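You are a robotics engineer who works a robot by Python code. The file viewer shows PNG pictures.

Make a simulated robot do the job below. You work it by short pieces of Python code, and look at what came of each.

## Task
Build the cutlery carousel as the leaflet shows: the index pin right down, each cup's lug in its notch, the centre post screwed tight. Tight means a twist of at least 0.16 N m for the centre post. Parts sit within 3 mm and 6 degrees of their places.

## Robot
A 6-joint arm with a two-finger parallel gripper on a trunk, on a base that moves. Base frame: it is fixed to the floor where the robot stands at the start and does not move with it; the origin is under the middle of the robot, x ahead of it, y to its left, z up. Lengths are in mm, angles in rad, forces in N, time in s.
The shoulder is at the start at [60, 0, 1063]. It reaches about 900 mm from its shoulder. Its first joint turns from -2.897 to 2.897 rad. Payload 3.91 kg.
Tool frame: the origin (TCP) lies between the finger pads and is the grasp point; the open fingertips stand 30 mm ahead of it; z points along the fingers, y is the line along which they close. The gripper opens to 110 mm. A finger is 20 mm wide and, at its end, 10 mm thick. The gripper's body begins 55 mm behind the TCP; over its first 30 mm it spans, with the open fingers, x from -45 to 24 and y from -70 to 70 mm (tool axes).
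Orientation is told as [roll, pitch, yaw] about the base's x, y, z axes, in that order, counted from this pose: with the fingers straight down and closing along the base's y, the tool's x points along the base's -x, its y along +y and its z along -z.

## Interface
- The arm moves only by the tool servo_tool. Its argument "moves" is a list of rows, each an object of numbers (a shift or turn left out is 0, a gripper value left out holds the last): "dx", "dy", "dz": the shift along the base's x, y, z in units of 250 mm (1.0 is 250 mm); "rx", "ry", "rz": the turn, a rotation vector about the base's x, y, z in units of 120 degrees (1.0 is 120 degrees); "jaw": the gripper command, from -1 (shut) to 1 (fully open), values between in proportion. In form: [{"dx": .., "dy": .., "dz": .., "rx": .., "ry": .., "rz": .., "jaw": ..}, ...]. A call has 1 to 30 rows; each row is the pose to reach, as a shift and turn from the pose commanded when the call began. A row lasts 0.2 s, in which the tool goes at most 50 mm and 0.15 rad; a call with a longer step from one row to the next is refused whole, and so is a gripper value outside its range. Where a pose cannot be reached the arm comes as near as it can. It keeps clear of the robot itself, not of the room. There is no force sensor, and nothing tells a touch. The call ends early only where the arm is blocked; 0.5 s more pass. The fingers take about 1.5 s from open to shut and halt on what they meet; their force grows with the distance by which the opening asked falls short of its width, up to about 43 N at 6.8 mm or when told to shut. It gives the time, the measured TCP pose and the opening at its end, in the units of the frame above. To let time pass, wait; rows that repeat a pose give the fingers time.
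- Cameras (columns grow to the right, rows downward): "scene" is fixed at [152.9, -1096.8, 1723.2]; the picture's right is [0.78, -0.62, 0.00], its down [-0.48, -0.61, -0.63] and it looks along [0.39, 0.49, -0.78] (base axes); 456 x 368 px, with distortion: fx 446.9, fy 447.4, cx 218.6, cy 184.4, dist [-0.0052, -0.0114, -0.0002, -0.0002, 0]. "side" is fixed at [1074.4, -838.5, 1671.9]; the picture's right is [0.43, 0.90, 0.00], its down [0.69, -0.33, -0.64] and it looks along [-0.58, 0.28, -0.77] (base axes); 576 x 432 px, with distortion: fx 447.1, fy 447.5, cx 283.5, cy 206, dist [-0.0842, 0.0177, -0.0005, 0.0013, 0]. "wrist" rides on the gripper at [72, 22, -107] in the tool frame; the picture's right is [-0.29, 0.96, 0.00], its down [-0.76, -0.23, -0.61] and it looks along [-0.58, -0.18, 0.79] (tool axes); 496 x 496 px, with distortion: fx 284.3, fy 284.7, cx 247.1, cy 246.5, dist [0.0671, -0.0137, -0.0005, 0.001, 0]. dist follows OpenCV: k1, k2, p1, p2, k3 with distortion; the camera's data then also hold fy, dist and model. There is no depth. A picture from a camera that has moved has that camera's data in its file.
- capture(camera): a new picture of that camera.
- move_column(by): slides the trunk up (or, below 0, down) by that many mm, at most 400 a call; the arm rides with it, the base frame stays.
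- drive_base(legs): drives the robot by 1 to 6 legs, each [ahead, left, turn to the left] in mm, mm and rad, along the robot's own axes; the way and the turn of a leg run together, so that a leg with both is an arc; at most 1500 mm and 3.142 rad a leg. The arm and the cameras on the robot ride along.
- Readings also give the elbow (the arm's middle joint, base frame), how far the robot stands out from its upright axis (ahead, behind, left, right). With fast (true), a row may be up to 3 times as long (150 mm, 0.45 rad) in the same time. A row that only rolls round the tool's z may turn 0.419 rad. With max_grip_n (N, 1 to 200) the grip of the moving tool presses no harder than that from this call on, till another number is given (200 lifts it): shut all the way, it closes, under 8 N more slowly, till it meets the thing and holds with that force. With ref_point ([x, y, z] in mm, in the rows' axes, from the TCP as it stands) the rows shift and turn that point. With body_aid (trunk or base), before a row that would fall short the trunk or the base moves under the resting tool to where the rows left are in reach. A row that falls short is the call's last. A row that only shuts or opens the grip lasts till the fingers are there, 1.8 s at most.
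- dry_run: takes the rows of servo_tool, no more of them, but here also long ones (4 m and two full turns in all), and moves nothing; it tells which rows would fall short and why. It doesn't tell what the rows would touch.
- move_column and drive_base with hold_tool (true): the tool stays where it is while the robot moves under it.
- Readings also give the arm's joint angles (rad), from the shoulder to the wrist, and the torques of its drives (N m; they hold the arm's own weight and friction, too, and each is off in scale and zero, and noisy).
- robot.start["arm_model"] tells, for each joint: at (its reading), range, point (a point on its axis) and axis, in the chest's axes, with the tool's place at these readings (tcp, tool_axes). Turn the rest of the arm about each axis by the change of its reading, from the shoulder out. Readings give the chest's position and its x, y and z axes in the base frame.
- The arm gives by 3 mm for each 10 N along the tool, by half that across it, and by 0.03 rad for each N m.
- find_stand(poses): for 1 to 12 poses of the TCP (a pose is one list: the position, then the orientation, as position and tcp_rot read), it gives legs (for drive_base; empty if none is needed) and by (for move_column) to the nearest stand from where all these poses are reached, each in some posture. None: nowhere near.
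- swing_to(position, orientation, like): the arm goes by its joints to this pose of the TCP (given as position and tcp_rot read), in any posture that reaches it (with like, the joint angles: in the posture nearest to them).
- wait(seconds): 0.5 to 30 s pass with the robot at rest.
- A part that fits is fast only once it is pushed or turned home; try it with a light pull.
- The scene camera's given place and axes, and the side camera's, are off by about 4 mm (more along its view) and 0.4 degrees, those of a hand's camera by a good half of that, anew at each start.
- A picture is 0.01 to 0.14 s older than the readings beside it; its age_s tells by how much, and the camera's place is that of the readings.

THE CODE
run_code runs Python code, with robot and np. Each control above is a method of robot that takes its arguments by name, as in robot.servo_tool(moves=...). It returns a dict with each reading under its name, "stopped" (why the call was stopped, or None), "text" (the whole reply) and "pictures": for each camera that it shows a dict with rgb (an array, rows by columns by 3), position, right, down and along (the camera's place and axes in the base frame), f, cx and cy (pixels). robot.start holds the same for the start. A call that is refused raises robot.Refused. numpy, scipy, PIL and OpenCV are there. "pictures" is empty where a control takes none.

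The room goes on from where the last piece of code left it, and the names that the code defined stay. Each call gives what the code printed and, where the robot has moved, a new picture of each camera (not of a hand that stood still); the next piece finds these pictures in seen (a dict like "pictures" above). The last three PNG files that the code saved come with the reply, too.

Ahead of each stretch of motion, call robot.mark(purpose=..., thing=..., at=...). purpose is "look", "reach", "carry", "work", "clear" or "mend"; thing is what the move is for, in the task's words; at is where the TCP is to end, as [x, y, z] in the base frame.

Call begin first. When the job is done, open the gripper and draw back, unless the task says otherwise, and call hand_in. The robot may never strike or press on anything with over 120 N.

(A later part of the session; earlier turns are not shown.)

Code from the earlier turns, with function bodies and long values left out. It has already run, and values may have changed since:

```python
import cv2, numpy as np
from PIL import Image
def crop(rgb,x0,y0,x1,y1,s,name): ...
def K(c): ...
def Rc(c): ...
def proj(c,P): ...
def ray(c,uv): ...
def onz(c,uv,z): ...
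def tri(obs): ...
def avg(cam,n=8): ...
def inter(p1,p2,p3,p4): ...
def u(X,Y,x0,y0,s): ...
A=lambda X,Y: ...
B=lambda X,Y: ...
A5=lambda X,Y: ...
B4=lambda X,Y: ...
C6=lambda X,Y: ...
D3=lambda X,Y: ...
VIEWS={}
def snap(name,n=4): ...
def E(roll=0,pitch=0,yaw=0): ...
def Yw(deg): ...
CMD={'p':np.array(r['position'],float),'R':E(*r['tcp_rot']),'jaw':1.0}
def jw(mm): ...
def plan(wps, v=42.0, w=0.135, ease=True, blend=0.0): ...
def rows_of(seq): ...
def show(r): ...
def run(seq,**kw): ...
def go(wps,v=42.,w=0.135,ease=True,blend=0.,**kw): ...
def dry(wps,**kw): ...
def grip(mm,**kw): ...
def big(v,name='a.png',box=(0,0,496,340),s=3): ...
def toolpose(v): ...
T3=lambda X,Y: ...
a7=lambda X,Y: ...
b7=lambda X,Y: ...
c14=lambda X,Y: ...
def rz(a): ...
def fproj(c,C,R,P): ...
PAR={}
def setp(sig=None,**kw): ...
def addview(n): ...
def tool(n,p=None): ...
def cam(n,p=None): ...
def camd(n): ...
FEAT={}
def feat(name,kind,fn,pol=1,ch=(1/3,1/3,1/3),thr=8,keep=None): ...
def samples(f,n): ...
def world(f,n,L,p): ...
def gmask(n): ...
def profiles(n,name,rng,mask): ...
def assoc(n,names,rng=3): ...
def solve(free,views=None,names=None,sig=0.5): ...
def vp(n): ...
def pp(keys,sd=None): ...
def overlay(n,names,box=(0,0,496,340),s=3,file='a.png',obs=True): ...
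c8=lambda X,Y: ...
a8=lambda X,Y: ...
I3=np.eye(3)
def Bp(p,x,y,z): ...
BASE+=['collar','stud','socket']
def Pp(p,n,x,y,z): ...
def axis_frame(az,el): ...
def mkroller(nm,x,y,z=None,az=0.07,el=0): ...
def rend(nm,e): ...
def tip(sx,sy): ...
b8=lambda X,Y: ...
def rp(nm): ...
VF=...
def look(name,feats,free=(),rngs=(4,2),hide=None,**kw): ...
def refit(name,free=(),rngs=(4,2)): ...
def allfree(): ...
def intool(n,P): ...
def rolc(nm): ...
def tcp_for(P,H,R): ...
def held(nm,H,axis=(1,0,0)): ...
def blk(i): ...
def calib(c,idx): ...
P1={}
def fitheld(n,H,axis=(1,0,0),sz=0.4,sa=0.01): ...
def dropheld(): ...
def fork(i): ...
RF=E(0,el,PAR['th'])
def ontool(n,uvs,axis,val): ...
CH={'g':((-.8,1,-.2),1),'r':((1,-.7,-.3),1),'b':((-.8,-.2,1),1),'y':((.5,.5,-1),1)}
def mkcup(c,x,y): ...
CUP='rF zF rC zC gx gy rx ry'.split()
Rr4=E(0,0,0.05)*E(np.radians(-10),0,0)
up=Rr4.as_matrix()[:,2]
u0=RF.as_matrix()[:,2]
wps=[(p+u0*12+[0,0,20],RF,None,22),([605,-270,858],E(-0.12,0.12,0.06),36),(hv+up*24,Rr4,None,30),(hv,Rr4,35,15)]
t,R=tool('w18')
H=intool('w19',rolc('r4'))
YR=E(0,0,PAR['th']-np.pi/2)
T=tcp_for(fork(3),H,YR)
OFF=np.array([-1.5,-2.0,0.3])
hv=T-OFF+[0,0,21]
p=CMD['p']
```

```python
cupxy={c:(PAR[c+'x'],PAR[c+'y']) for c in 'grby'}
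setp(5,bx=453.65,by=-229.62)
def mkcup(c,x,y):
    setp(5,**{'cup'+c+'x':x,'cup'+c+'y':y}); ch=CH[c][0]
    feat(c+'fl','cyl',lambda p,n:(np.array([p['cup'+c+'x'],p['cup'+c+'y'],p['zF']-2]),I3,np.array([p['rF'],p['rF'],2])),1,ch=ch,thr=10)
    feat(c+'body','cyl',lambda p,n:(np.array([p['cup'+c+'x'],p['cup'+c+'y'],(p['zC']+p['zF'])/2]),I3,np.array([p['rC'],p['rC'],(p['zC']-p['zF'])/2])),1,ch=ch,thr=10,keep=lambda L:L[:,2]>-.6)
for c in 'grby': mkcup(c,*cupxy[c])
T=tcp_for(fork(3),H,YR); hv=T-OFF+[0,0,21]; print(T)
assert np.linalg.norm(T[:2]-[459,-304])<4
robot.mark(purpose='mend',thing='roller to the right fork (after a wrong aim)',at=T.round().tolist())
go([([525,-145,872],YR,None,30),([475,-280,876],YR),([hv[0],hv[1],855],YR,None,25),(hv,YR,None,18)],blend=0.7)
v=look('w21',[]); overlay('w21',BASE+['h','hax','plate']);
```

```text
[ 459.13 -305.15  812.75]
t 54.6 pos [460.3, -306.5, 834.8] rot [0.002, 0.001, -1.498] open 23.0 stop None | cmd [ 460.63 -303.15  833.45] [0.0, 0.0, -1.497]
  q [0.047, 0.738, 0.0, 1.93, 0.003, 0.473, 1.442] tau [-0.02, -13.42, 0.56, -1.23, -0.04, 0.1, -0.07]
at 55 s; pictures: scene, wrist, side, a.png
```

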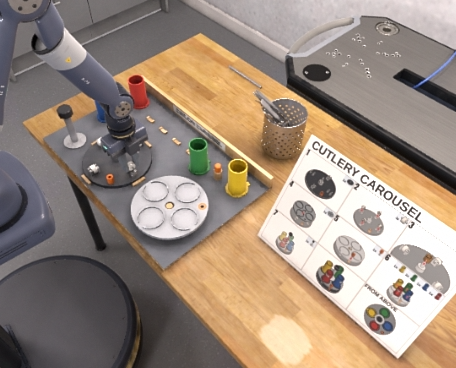

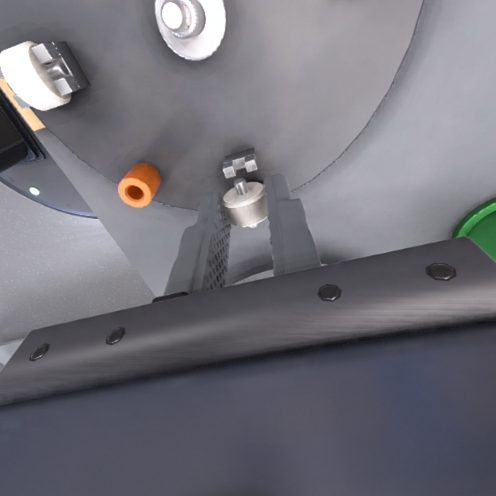

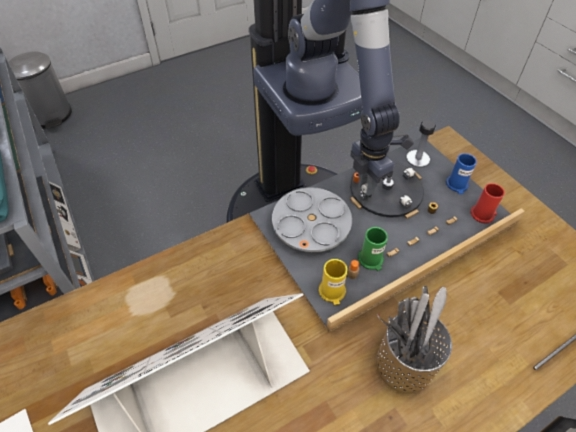

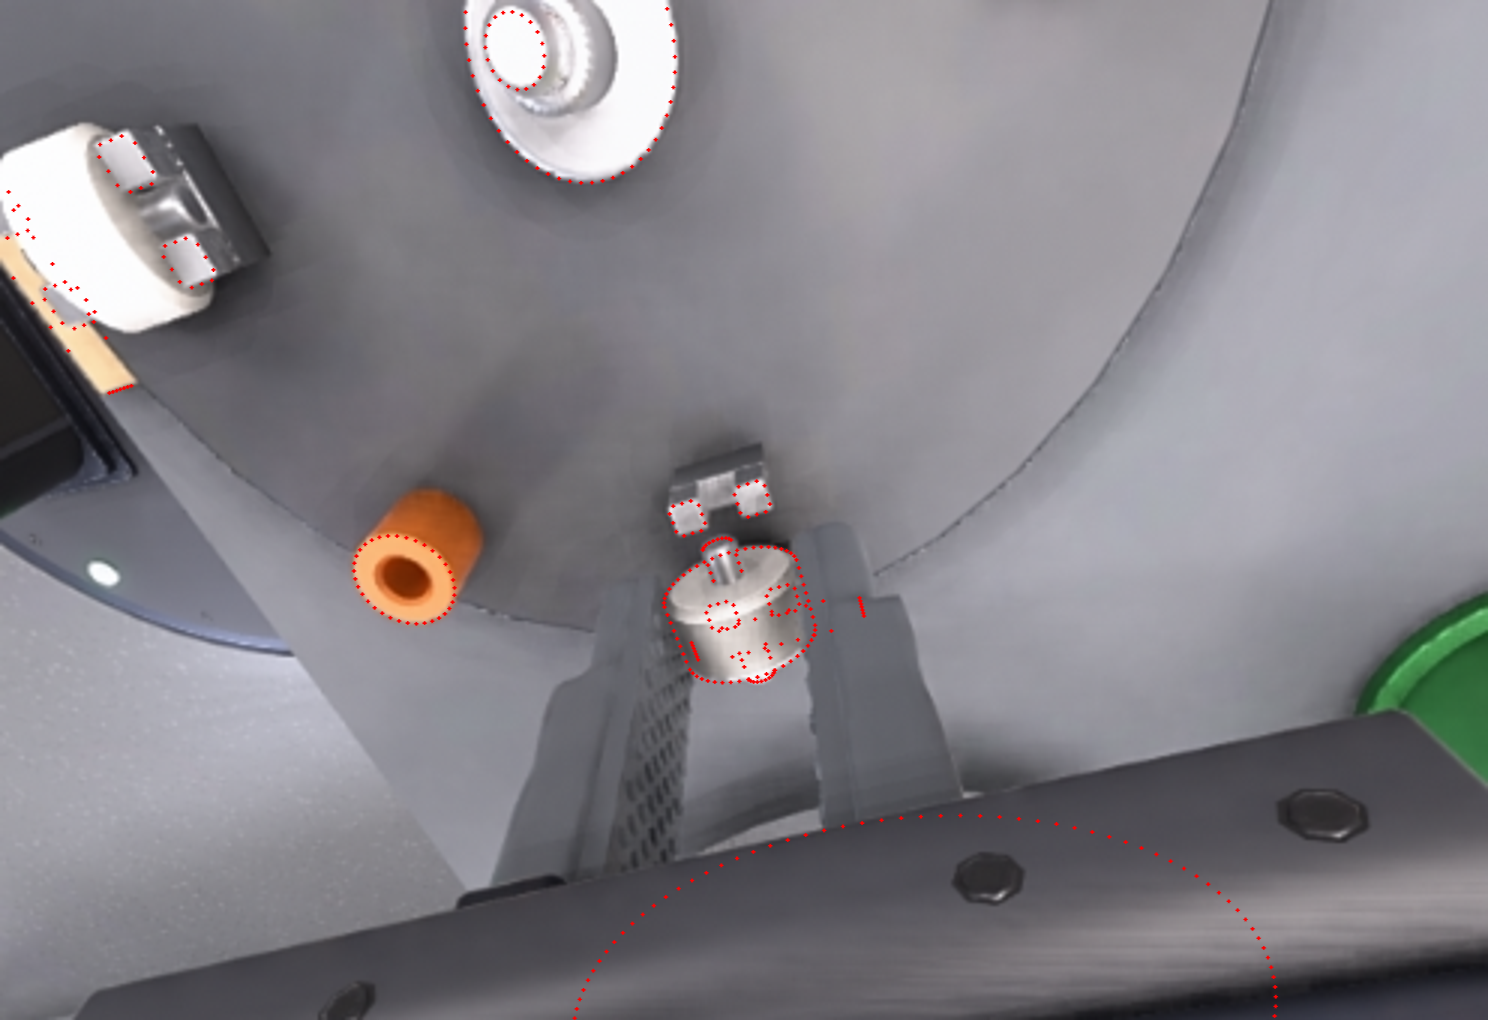

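```python
VF['w21']=['collar','socket','prRri1','prRri-1','prNri1','prNri-1','blkN','gfl']
refit('w21',rngs=(3,2))
H=fitheld('w21',H); t,R=tool('w21'); print('roller',t+R@H,'fork',fork(3))
a=overlay('w21',['h','hax','prRri1','prRri-1'],(205,145,285,240),9,None); dropheld()
b=np.array(crop(VIEWS['w8']['rgb'],205,145,285,240,9,'t.jpg')); Image.fromarray(np.hstack([a,b])).save('a.png')
```

```text
w21 (141, 0.22020603499426303) tool [ 459.34 -307.14  835.2 ] [0.0031, -0.0002, -1.4968] minus cmd [-1.29 -3.98  1.75]
hx=0.90±0.21  hy=0.1235  hz=24.98±0.35  haz=0.0034  hel=-0.0030
roller [ 459.48 -306.23  810.23] fork [ 459.18 -304.42  787.6 ]
at 55 s; pictures: a.png
```

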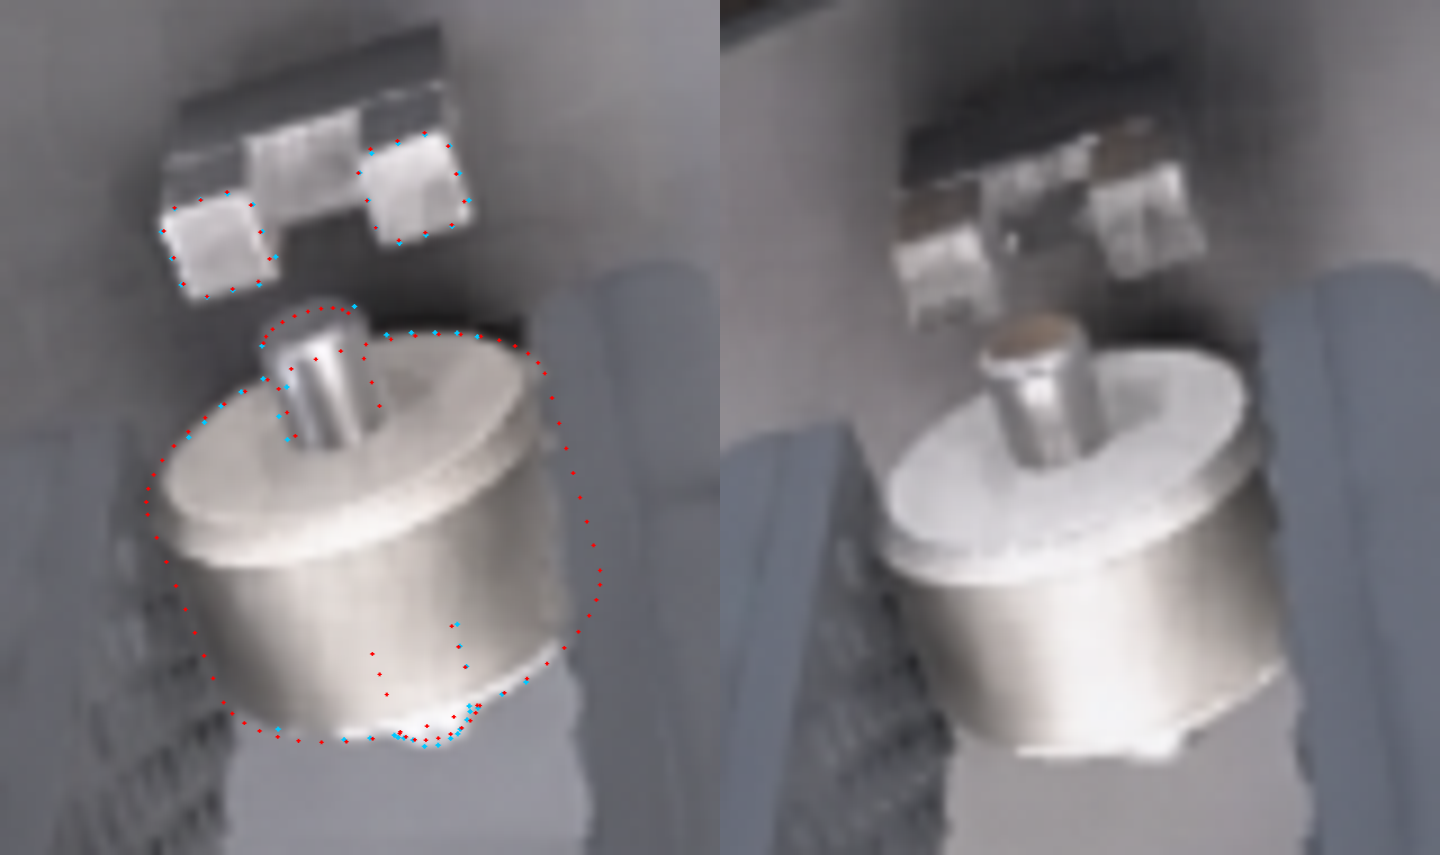

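```python
p=CMD['p']+[-0.3,1.8,-4]
go([(p,YR,None,3)])
v=look('w22',VF['w21']); t,R=tool('w22'); e=fork(3)-(t+R@H); print('to go',e)
if np.abs(e[:2]).max()<1.2:
    p=CMD['p']+[e[0]*.8,e[1]*.8,0]
    go([(p+[0,0,-2],YR,None,4),(p+[0,0,e[2]-0.5],YR,None,7)])
    v=look('w23',['collar','socket','prNri1','prNri-1','blkN']); t,R=tool('w23'); print('roller',t+R@H,'fork',fork(3))
    overlay('w23',['h','hax','prRri1','prRri-1'],(205,160,285,245),12);
```

```text
t 55.5 pos [461.3, -303.5, 830.4] rot [0.0, -0.001, -1.498] open 23.0 stop None | cmd [ 460.33 -301.35  829.45] [0.0, 0.0, -1.497]
  q [0.037, 0.752, 0.0, 1.929, 0.003, 0.459, 1.454] tau [-0.57, -14.44, 0.66, -1.13, 0.0, -0.06, -0.1]
w22 (135, 0.25234187858552115) tool [ 459.99 -303.69  829.92] [0.0019, -0.0006, -1.4974] minus cmd [-0.34 -2.34  0.47]
to go [ -0.92  -1.62 -17.35]
at 55 s; pictures: scene, wrist, side
```

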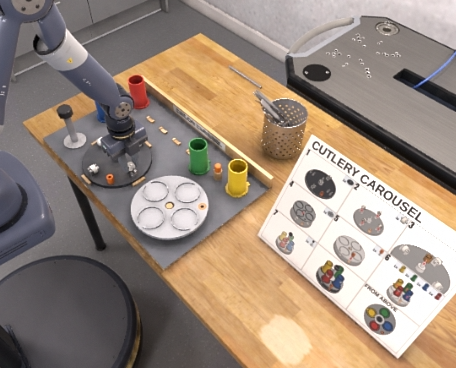

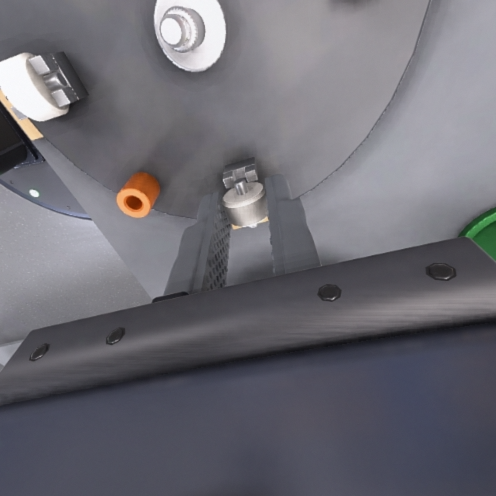

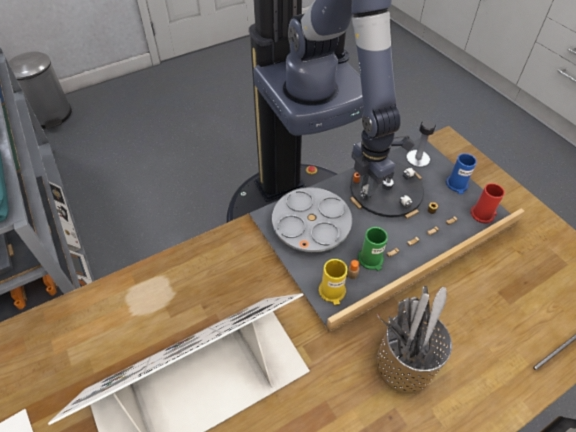

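```python
p=CMD['p']+[-0.8,-1.3,0]
go([(p+[0,0,-0.5],YR,None,1.6),(p+[0,0,-17.8],YR,None,6)],ease=False)
v=look('w23',['collar','socket','prNri1','prNri-1','blkN']); t,R=tool('w23'); print('roller',t+R@H,'fork',fork(3))
overlay('w23',['h','hax','prRri1','prRri-1'],(205,160,285,245),12);
```

```text
t 56.5 pos [458.9, -304.1, 813.7] rot [0.002, 0.001, -1.498] open 23.0 stop None | cmd [ 459.53 -302.65  811.65] [0.0, 0.0, -1.497]
  q [0.04, 0.799, 0.0, 1.927, 0.005, 0.414, 1.447] tau [-1.41, -12.22, 0.68, -0.83, 0.24, -0.02, -0.09]
w23 (98, 0.18112726414307828) tool [ 458.79 -304.68  813.79] [0.0022, 0.0014, -1.4971] minus cmd [-0.74 -2.02  2.14]
roller [ 458.9  -303.73  788.82] fork [ 459.18 -304.42  787.6 ]
at 57 s; pictures: scene, wrist, side, a.png
```

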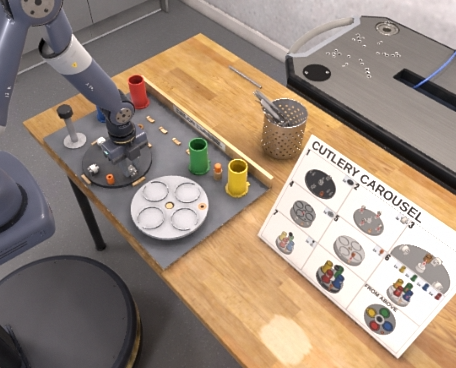

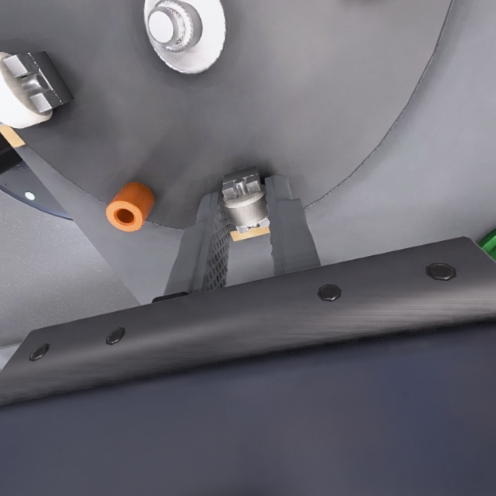

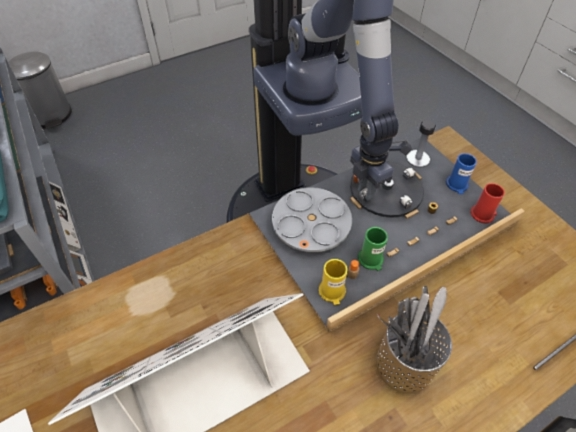

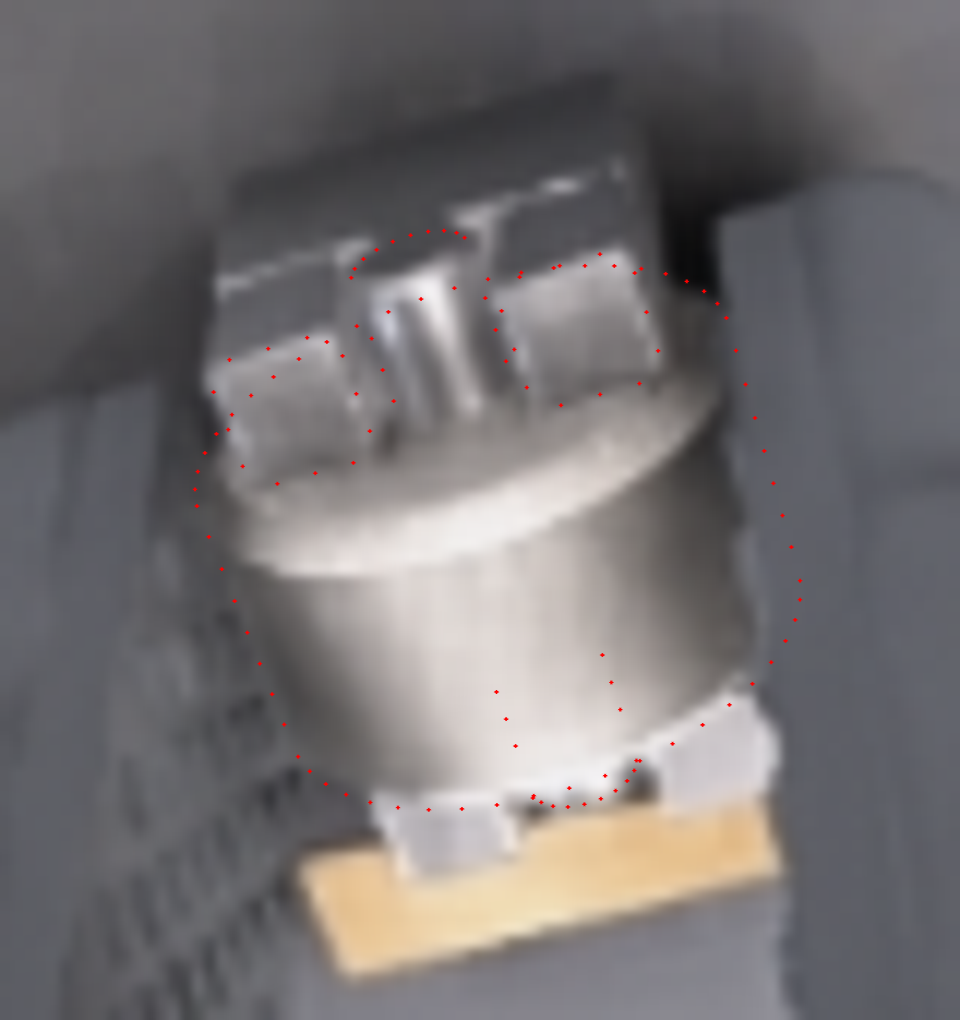

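```python
robot.mark(purpose='clear',thing='roller in the right fork',at=[459,-304,860])
grip(36)
Y0=E(0,0,PAR['th'])
T=np.array([PAR['ux'],PAR['uy'],PAR['uz']-12.5+30]); OFF=np.array([-0.8,-2.3,0.6]); hv=T-OFF+[0,0,20]; print(T)
robot.mark(purpose='reach',thing='bush',at=T.round().tolist())
p=CMD['p']
go([(p+[0,0,28],YR,None,22),([485,-292,866],Yw(-72),40),([560,-185,858],Y0),([hv[0],hv[1],840],Y0,None,25),(hv,Y0,38,18)],blend=0.7)
v=look('w24',['bushtop','bushin','blkF','rfl','prFro1','prFro-1']); overlay('w24',VF['w24']+BASE); print(T+[0,0,20])
```

```text
t 57.1 pos [458.6, -304.2, 811.5] rot [0.002, 0.001, -1.498] open 35.6 stop None | cmd [ 459.53 -302.65  811.65] [0.0, 0.0, -1.497]
  q [0.04, 0.803, 0.0, 1.927, 0.003, 0.41, 1.449] tau [0.1, -14.34, 0.77, -0.76, -0.07, 0.01, -0.07]
[ 570.77 -164.95  801.23]
t 61.2 pos [571.2, -164.4, 819.9] rot [0.0, 0.002, 0.076] open 39.0 stop None | cmd [ 571.57 -162.65  820.63] [0.0, 0.0, 0.0738]
  q [-0.269, 0.953, 0.0, 1.473, 0.002, 0.717, 0.185] tau [-0.11, -17.92, 0.6, -2.4, -0.03, 0.08, -0.04]
w24 (173, 0.14549878841801214) tool [ 571.34 -164.38  819.96] [0.0013, 0.0021, 0.0752] minus cmd [-0.24 -1.73 -0.67]
[ 570.77 -164.95  821.23]
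at 61 s; pictures: scene, wrist, side, a.png
```

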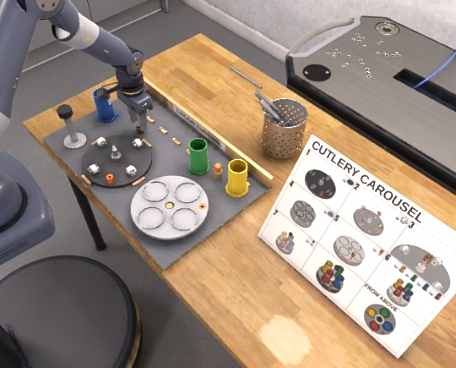

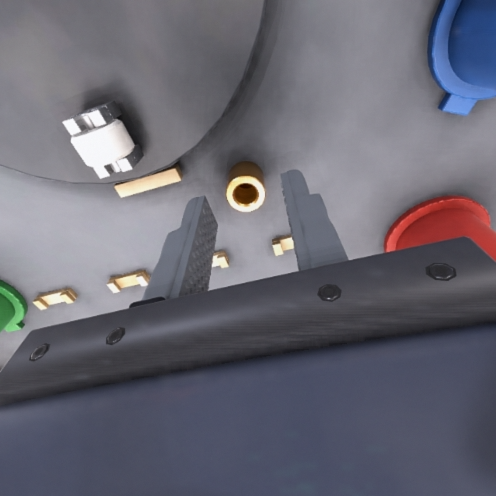

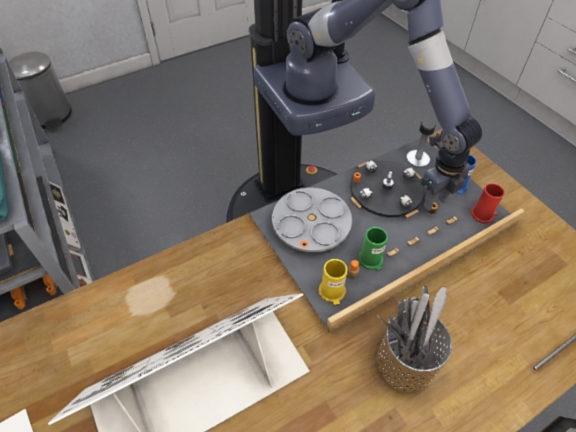

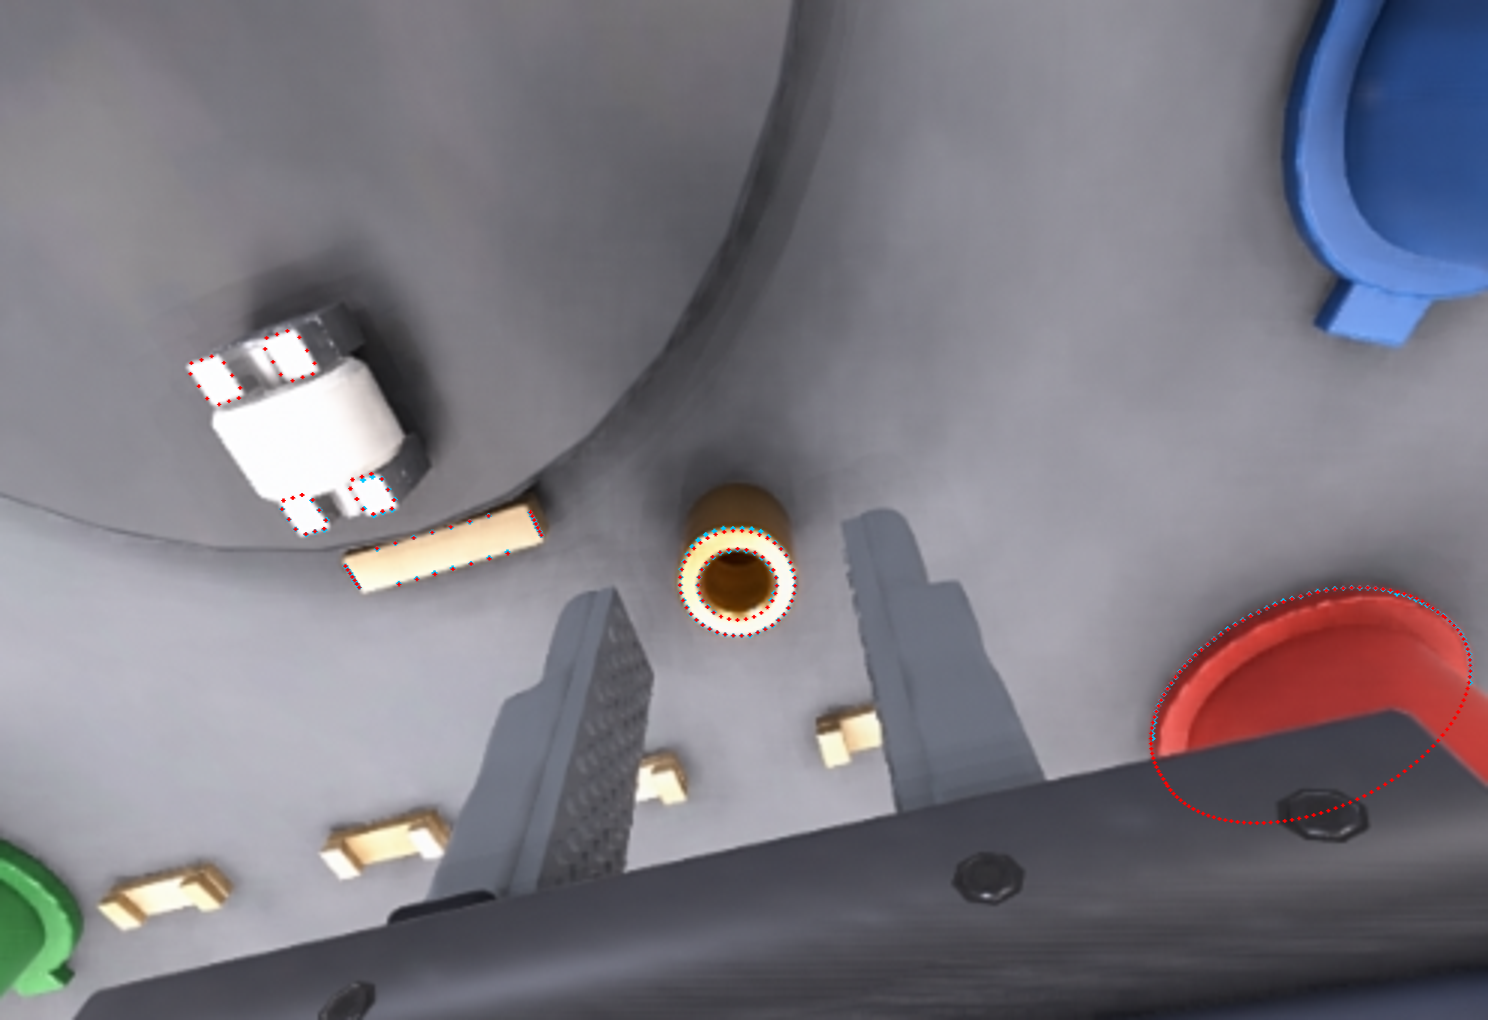

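```python
setp(3,ub=762,rU=11)
feat('bushside','cyl',lambda p,n:(np.array([p['ux'],p['uy'],(p['uz']+p['ub'])/2]),I3,np.array([p['rU'],p['rU'],(p['uz']-p['ub'])/2-.4])),1,ch=(1,0,-1),thr=8,keep=lambda L:L[:,2]<.9)
for rng in (4,2):
    for n in ('w24','w12','w14','w5'): assoc(n,['bushside'],rng)
    o=solve(['ub','rU'],names=['bushside']); 
pp(['ub','rU','uz'],o[2])
t,R=tool('w24'); p=CMD['p']+(T-t)*[.7,.7,1]+[0,0,-.6]
go([(p,Y0,32)],v=11)
grip(0)
v=look('w25',['blkF','rfl','prFro1','prFro-1','prFri1','prFri-1']); H=intool('w25',[PAR['ux'],PAR['uy'],PAR['uz']]); print(H); H[1]=0.1
hb=PAR['uz']-PAR['ub']
T=tcp_for(Bp(PAR,0,0,PAR['zc']+hb),H,Y0); hv=tcp_for(Bp(PAR,0,0,PAR['zs']+4+hb),H,Y0)-OFF; print(T,hv)
assert np.linalg.norm(T[:2]-[453.6,-229.6])<4
robot.mark(purpose='carry',thing='bush onto the spindle',at=T.round().tolist())
p=CMD['p']
go([(p+[0,0,32],Y0,None,25),([545,-180,876],Y0),([hv[0]+8,hv[1]+4,hv[2]+10],Y0),(hv,Y0,None,12)],blend=0.7)
v=look('w26',[]); overlay('w26',BASE);
```

```text
ub=761.70±0.09  rU=10.75±0.03  uz=783.73
t 62.1 pos [570.7, -165.0, 802.7] rot [-0.002, 0.006, 0.078] open 31.9 stop None | cmd [ 571.18 -163.05  801.29] [0.0, 0.0, 0.0738]
  q [-0.269, 0.991, 0.0, 1.466, 0.0, 0.688, 0.187] tau [0.09, -17.7, 0.55, -1.88, -0.03, -0.03, -0.08]
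t 63.0 pos [570.8, -165.3, 803.0] rot [0.003, 0.004, 0.078] open 21.1 stop None | cmd [ 571.18 -163.05  801.29] [0.0, 0.0, 0.0738]
  q [-0.267, 0.991, 0.0, 1.468, 0.007, 0.684, 0.18] tau [0.67, -17.8, 0.61, -1.98, 0.07, -0.09, -0.18]
w25 (101, 0.15375828073937312) tool [ 570.57 -164.81  802.5 ] [0.0034, 0.004, 0.0767] minus cmd [-0.61 -1.76  1.2 ]
[-0.27 -0.22 18.77]
[ 453.39 -229.74  832.05] [ 454.19 -227.44  872.11]
t 64.7 pos [455.7, -229.0, 870.4] rot [0.001, 0.004, 0.078] open 21.1 stop None | cmd [ 454.19 -227.44  872.11] [0.0, 0.0, 0.0738]
  q [-0.173, 0.632, 0.0, 1.93, 0.005, 0.583, 0.087] tau [-0.24, -13.29, 0.79, -1.75, -0.1, 0.16, -0.04]
at 65 s; pictures: scene, wrist, side, a.png
```

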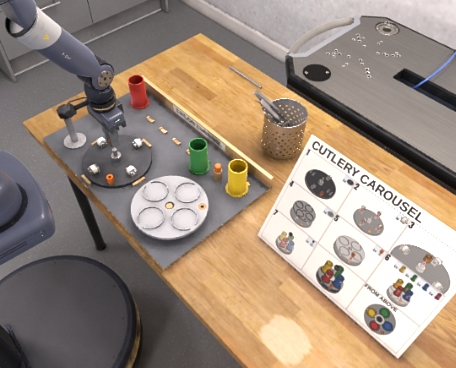

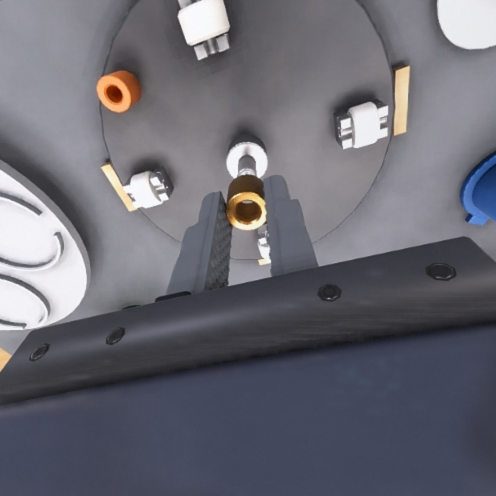

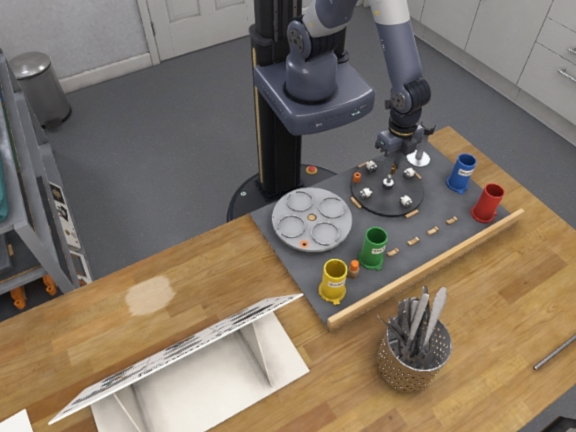

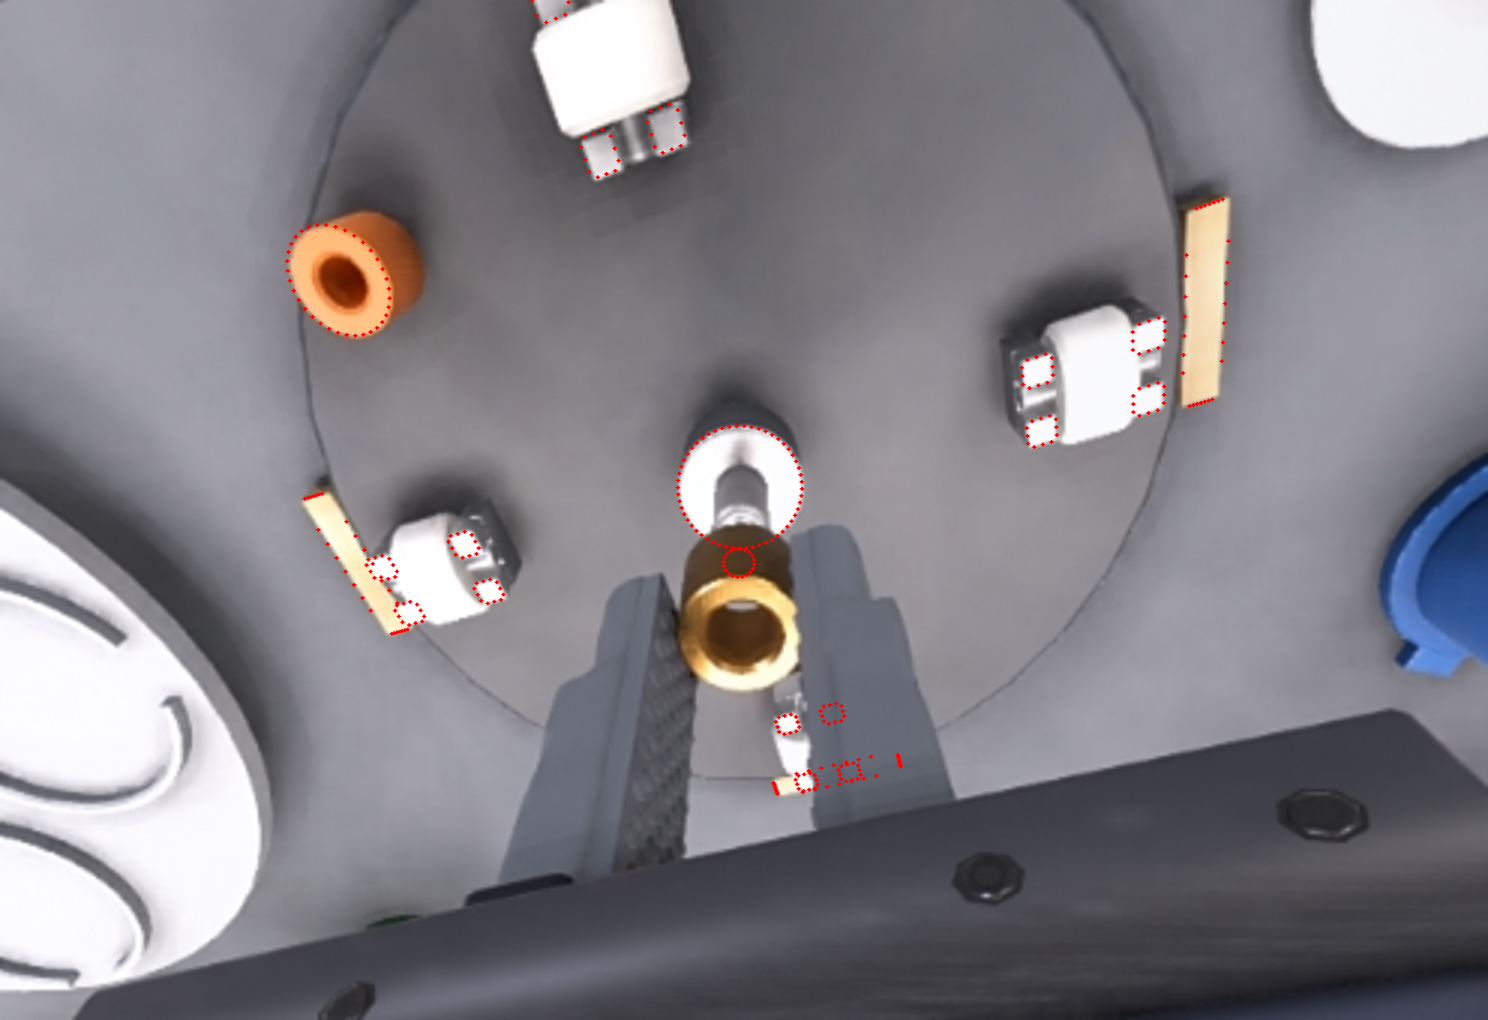

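```python
VF['w26']=['collar','socket','blkL','blkR','prNri1','prNri-1','prLri1','prLri-1','prRri1','prRri-1','plate']
VIEWS['w26']['hide']=[[[225,172],[268,172],[268,232],[225,232]]]
refit('w26',rngs=(3,2)); VIEWS['w26']['hide']=[]
def heldcirc(name,H,rkey,pol,ch,dz=0,thr=12):
    feat(name,'circ',lambda p,n:(tool(n,p)[0]+tool(n,p)[1]@[p['hx'],p['hy'],p['hz']+dz],tool(n,p)[1],np.array([p[rkey],p[rkey],0])),pol,ch=ch,thr=thr)
setp(2,hx=H[0],hy=H[1]); setp(.4,hz=H[2])
heldcirc('h',H,'ru',1,(0,1,0)); heldcirc('hax',H,'rv',-1,(0,1,0))
for rng in (3,2):
    assoc('w26',['h','hax'],rng); o=solve(['hx','hy','hz'],views=['w26'],names=['h','hax'])
pp(['hx','hy','hz'],o[2]); H=np.array([PAR['hx'],PAR['hy'],PAR['hz']]); t,R=tool('w26'); print('bush bottom',t+R@(H+[0,0,hb]),'spindle',Bp(PAR,0,0,PAR['zs']))
overlay('w26',['h','hax','collar'],(205,135,290,240),9); dropheld()
crop(VIEWS['w16']['rgb'],175,5,260,110,9,'b.png')
```

```text
w26 (235, 0.15205794679884083) tool [ 455.07 -229.78  871.66] [0.0023, 0.0034, 0.0771] minus cmd [ 0.88 -2.34 -0.44]
hx=-0.23±0.23  hy=0.11±0.12  hz=18.49±0.36
bush bottom [ 455.15 -229.57  831.14] spindle [ 453.65 -229.62  827.91]
at 65 s; pictures: a.png, b.png
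```

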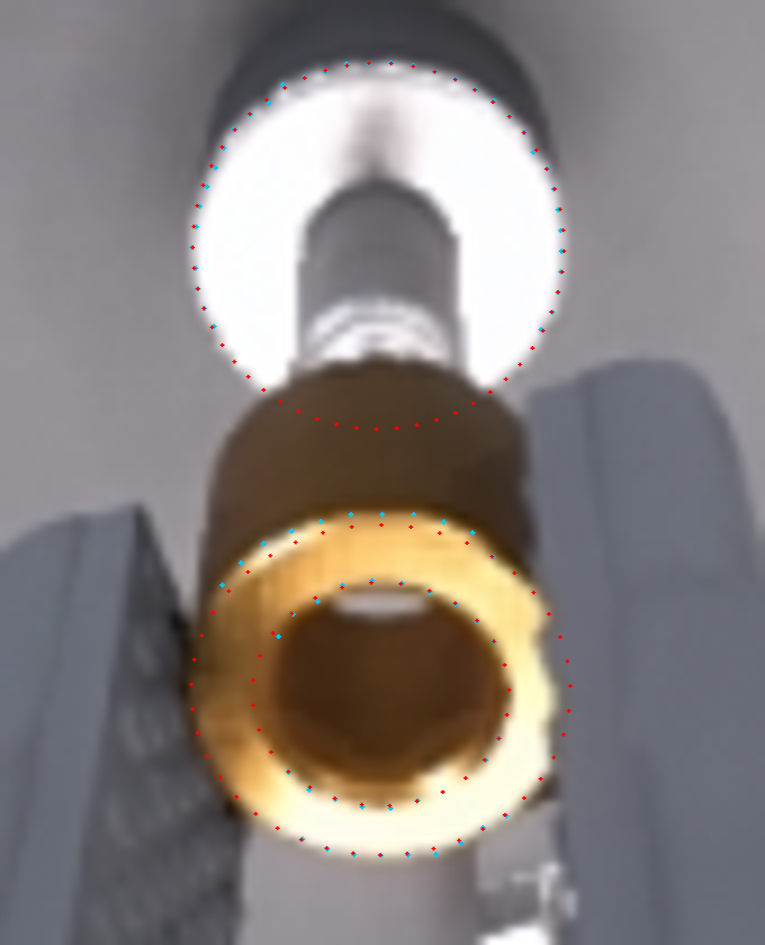

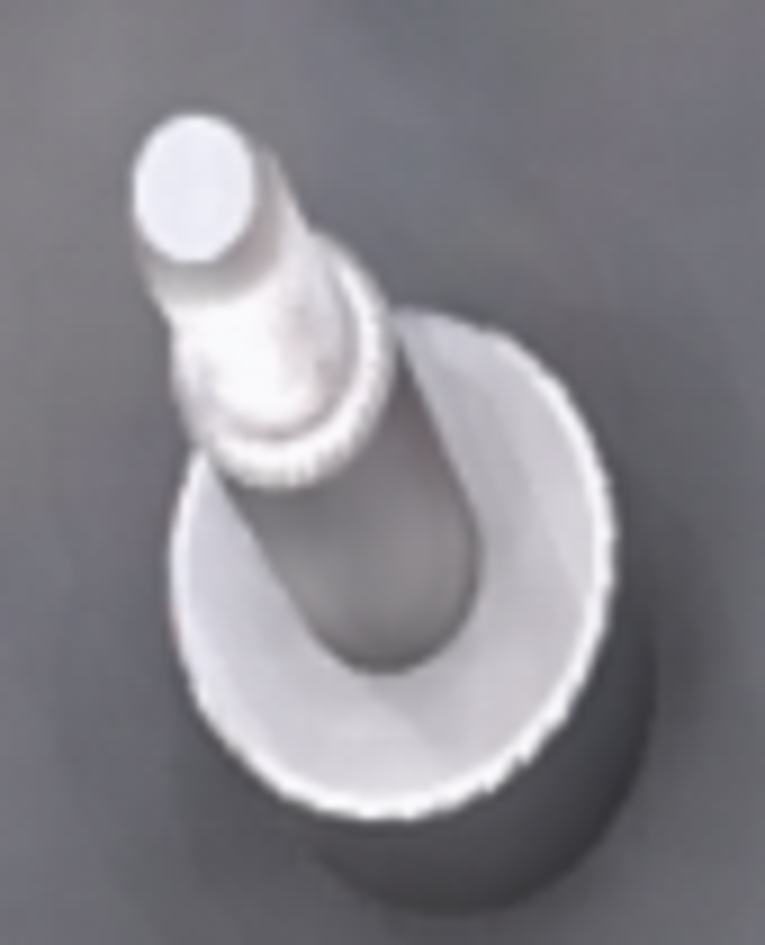

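```python
p=CMD['p']+[-1.1,0,0]
go([(p+[0,0,-3],Y0,None,4),(p+[0,0,-14],Y0,None,8),(p+[0,0,-41.5],Y0,None,6)])
v=look('w27',['socket','blkL','blkR','prNri1','prNri-1','prLri1','prLri-1','prRri1','prRri-1','plate'])
t,R=tool('w27'); print('bush bottom if unslipped',t+R@(H+[0,0,hb]),PAR['zc'])
overlay('w27',['h','hax','collar'],(205,150,290,250),9);
```

```text
t 66.6 pos [452.5, -228.4, 831.9] rot [0.001, 0.002, 0.078] open 21.1 stop None | cmd [ 453.09 -227.44  830.61] [0.0, 0.0, 0.0738]
  q [-0.176, 0.744, 0.0, 1.936, 0.003, 0.464, 0.091] tau [-0.45, -12.85, 0.73, -0.4, 0.29, 0.31, -0.12]
w27 (164, 0.15300266478793623) tool [ 453.16 -229.78  832.35] [0.0022, 0.001, 0.0762] minus cmd [ 0.07 -2.34  1.75]
bush bottom if unslipped [ 453.34 -229.57  791.83] 791.2581665388717
at 67 s; pictures: scene, wrist, side, a.png
```

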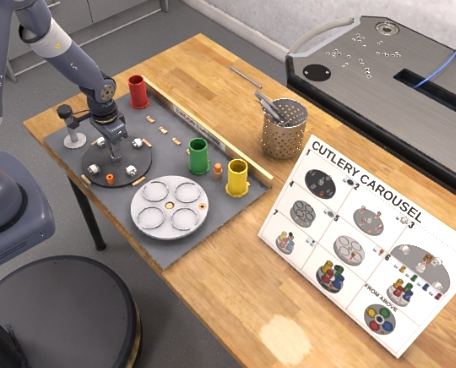

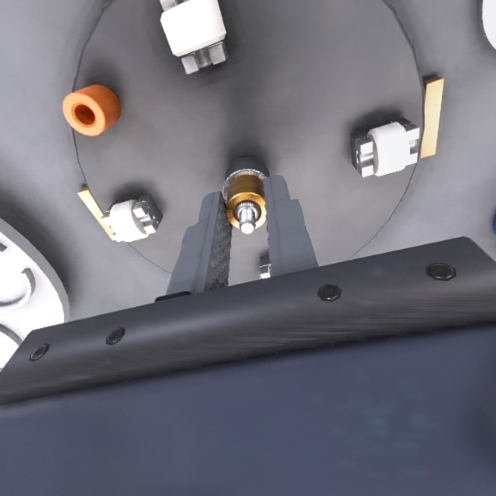

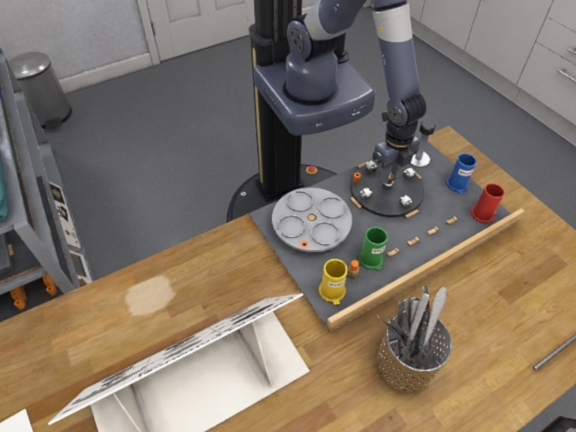

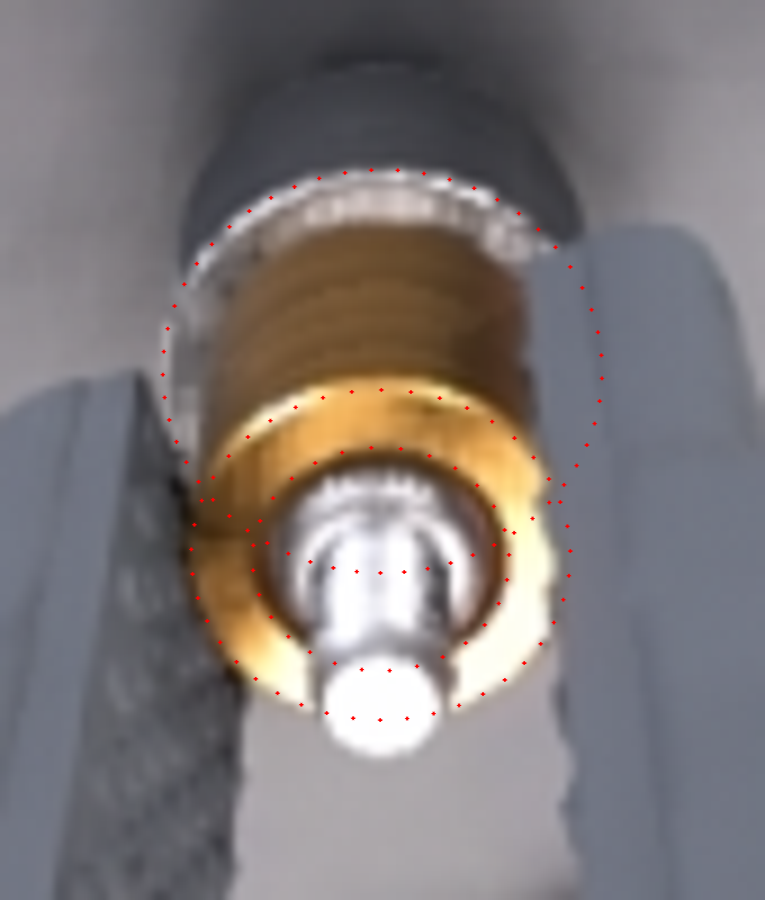

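```python
setp(3,rQ=59,rQi=32,rQo=35,hQ=4,tP=8)
CURV={}
def ringc(p,n,i,z): return Pp(p,n,p['rQ']*np.cos(np.pi/4+i*np.pi/2),p['rQ']*np.sin(np.pi/4+i*np.pi/2),z)
_samples=samples
def samples(f,n):
    L,T,N=_samples(f,n)
    if 'keep2' in f and len(L):
        c,A,s=f['fn'](PAR,n); C,_=cam(n); P=c+(L*s)@A.T; d=C-P; d/=np.linalg.norm(d,axis=1)[:,None]
        q=f['keep2'](L,(d*(N@A.T)).sum(1)); L,T,N=L[q],T[q],N[q]
    return L,T,N
RINGS=[]
for i in range(4):
    for nm,rk,top,pol,sgn in (('ot','rQo',1,1,1),('ob','rQo',0,-1,1),('it','rQi',1,-1,-1),('ib','rQi',0,1,-1)):
        def fn(p,n,i=i,rk=rk,top=top):
            s=VIEWS[n].get('plate','')
            return ringc(p,n,i,p['hQ']*top),rz(p['pth'+s]+np.pi/4+i*np.pi/2),np.array([p[rk],p[rk],0])
        feat(f'ring{i}{nm}','circ',fn,pol,thr=14); FEAT[f'ring{i}{nm}']['keep2']=lambda L,d,sgn=sgn:(d*sgn>0.33)&(L[:,0]<.92)
        RINGS.append(f'ring{i}{nm}')
feat('platebot','circ',lambda p,n:(Pp(p,n,0,0,-p['tP']),I3,np.array([p['rP'],p['rP'],0])),1,thr=10); FEAT['platebot']['keep2']=lambda L,d:d>.2
RQ='rQ rQi rQo hQ tP'.split()
for rng in (4,2,1.5):
    for n in ('w2','w3','w4','w26','w27','w18','w16'): assoc(n,RINGS+['platebot'],rng)
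    o=solve(RQ,names=RINGS+['platebot']); print(o[:2]); pp(RQ,o[2])
overlay('w2',RINGS,(120,0,410,270),4.5,'a.png'); overlay('w4',RINGS+['platebot'],(0,20,140,280),5,'b.png');
```

```text
(1036, 0.21994213067006316)
rQ=60.13±0.03  rQi=31.34±0.03  rQo=34.63±0.03  hQ=4.68±0.05  tP=7.90±0.05
(1026, 0.20940138336289693)
rQ=60.13±0.03  rQi=31.35±0.03  rQo=34.63±0.03  hQ=4.67±0.05  tP=7.91±0.05
(1026, 0.20870200552152124)
rQ=60.13±0.03  rQi=31.35±0.03  rQo=34.63±0.03  hQ=4.67±0.05  tP=7.91±0.05
at 67 s; pictures: a.png, b.png
```

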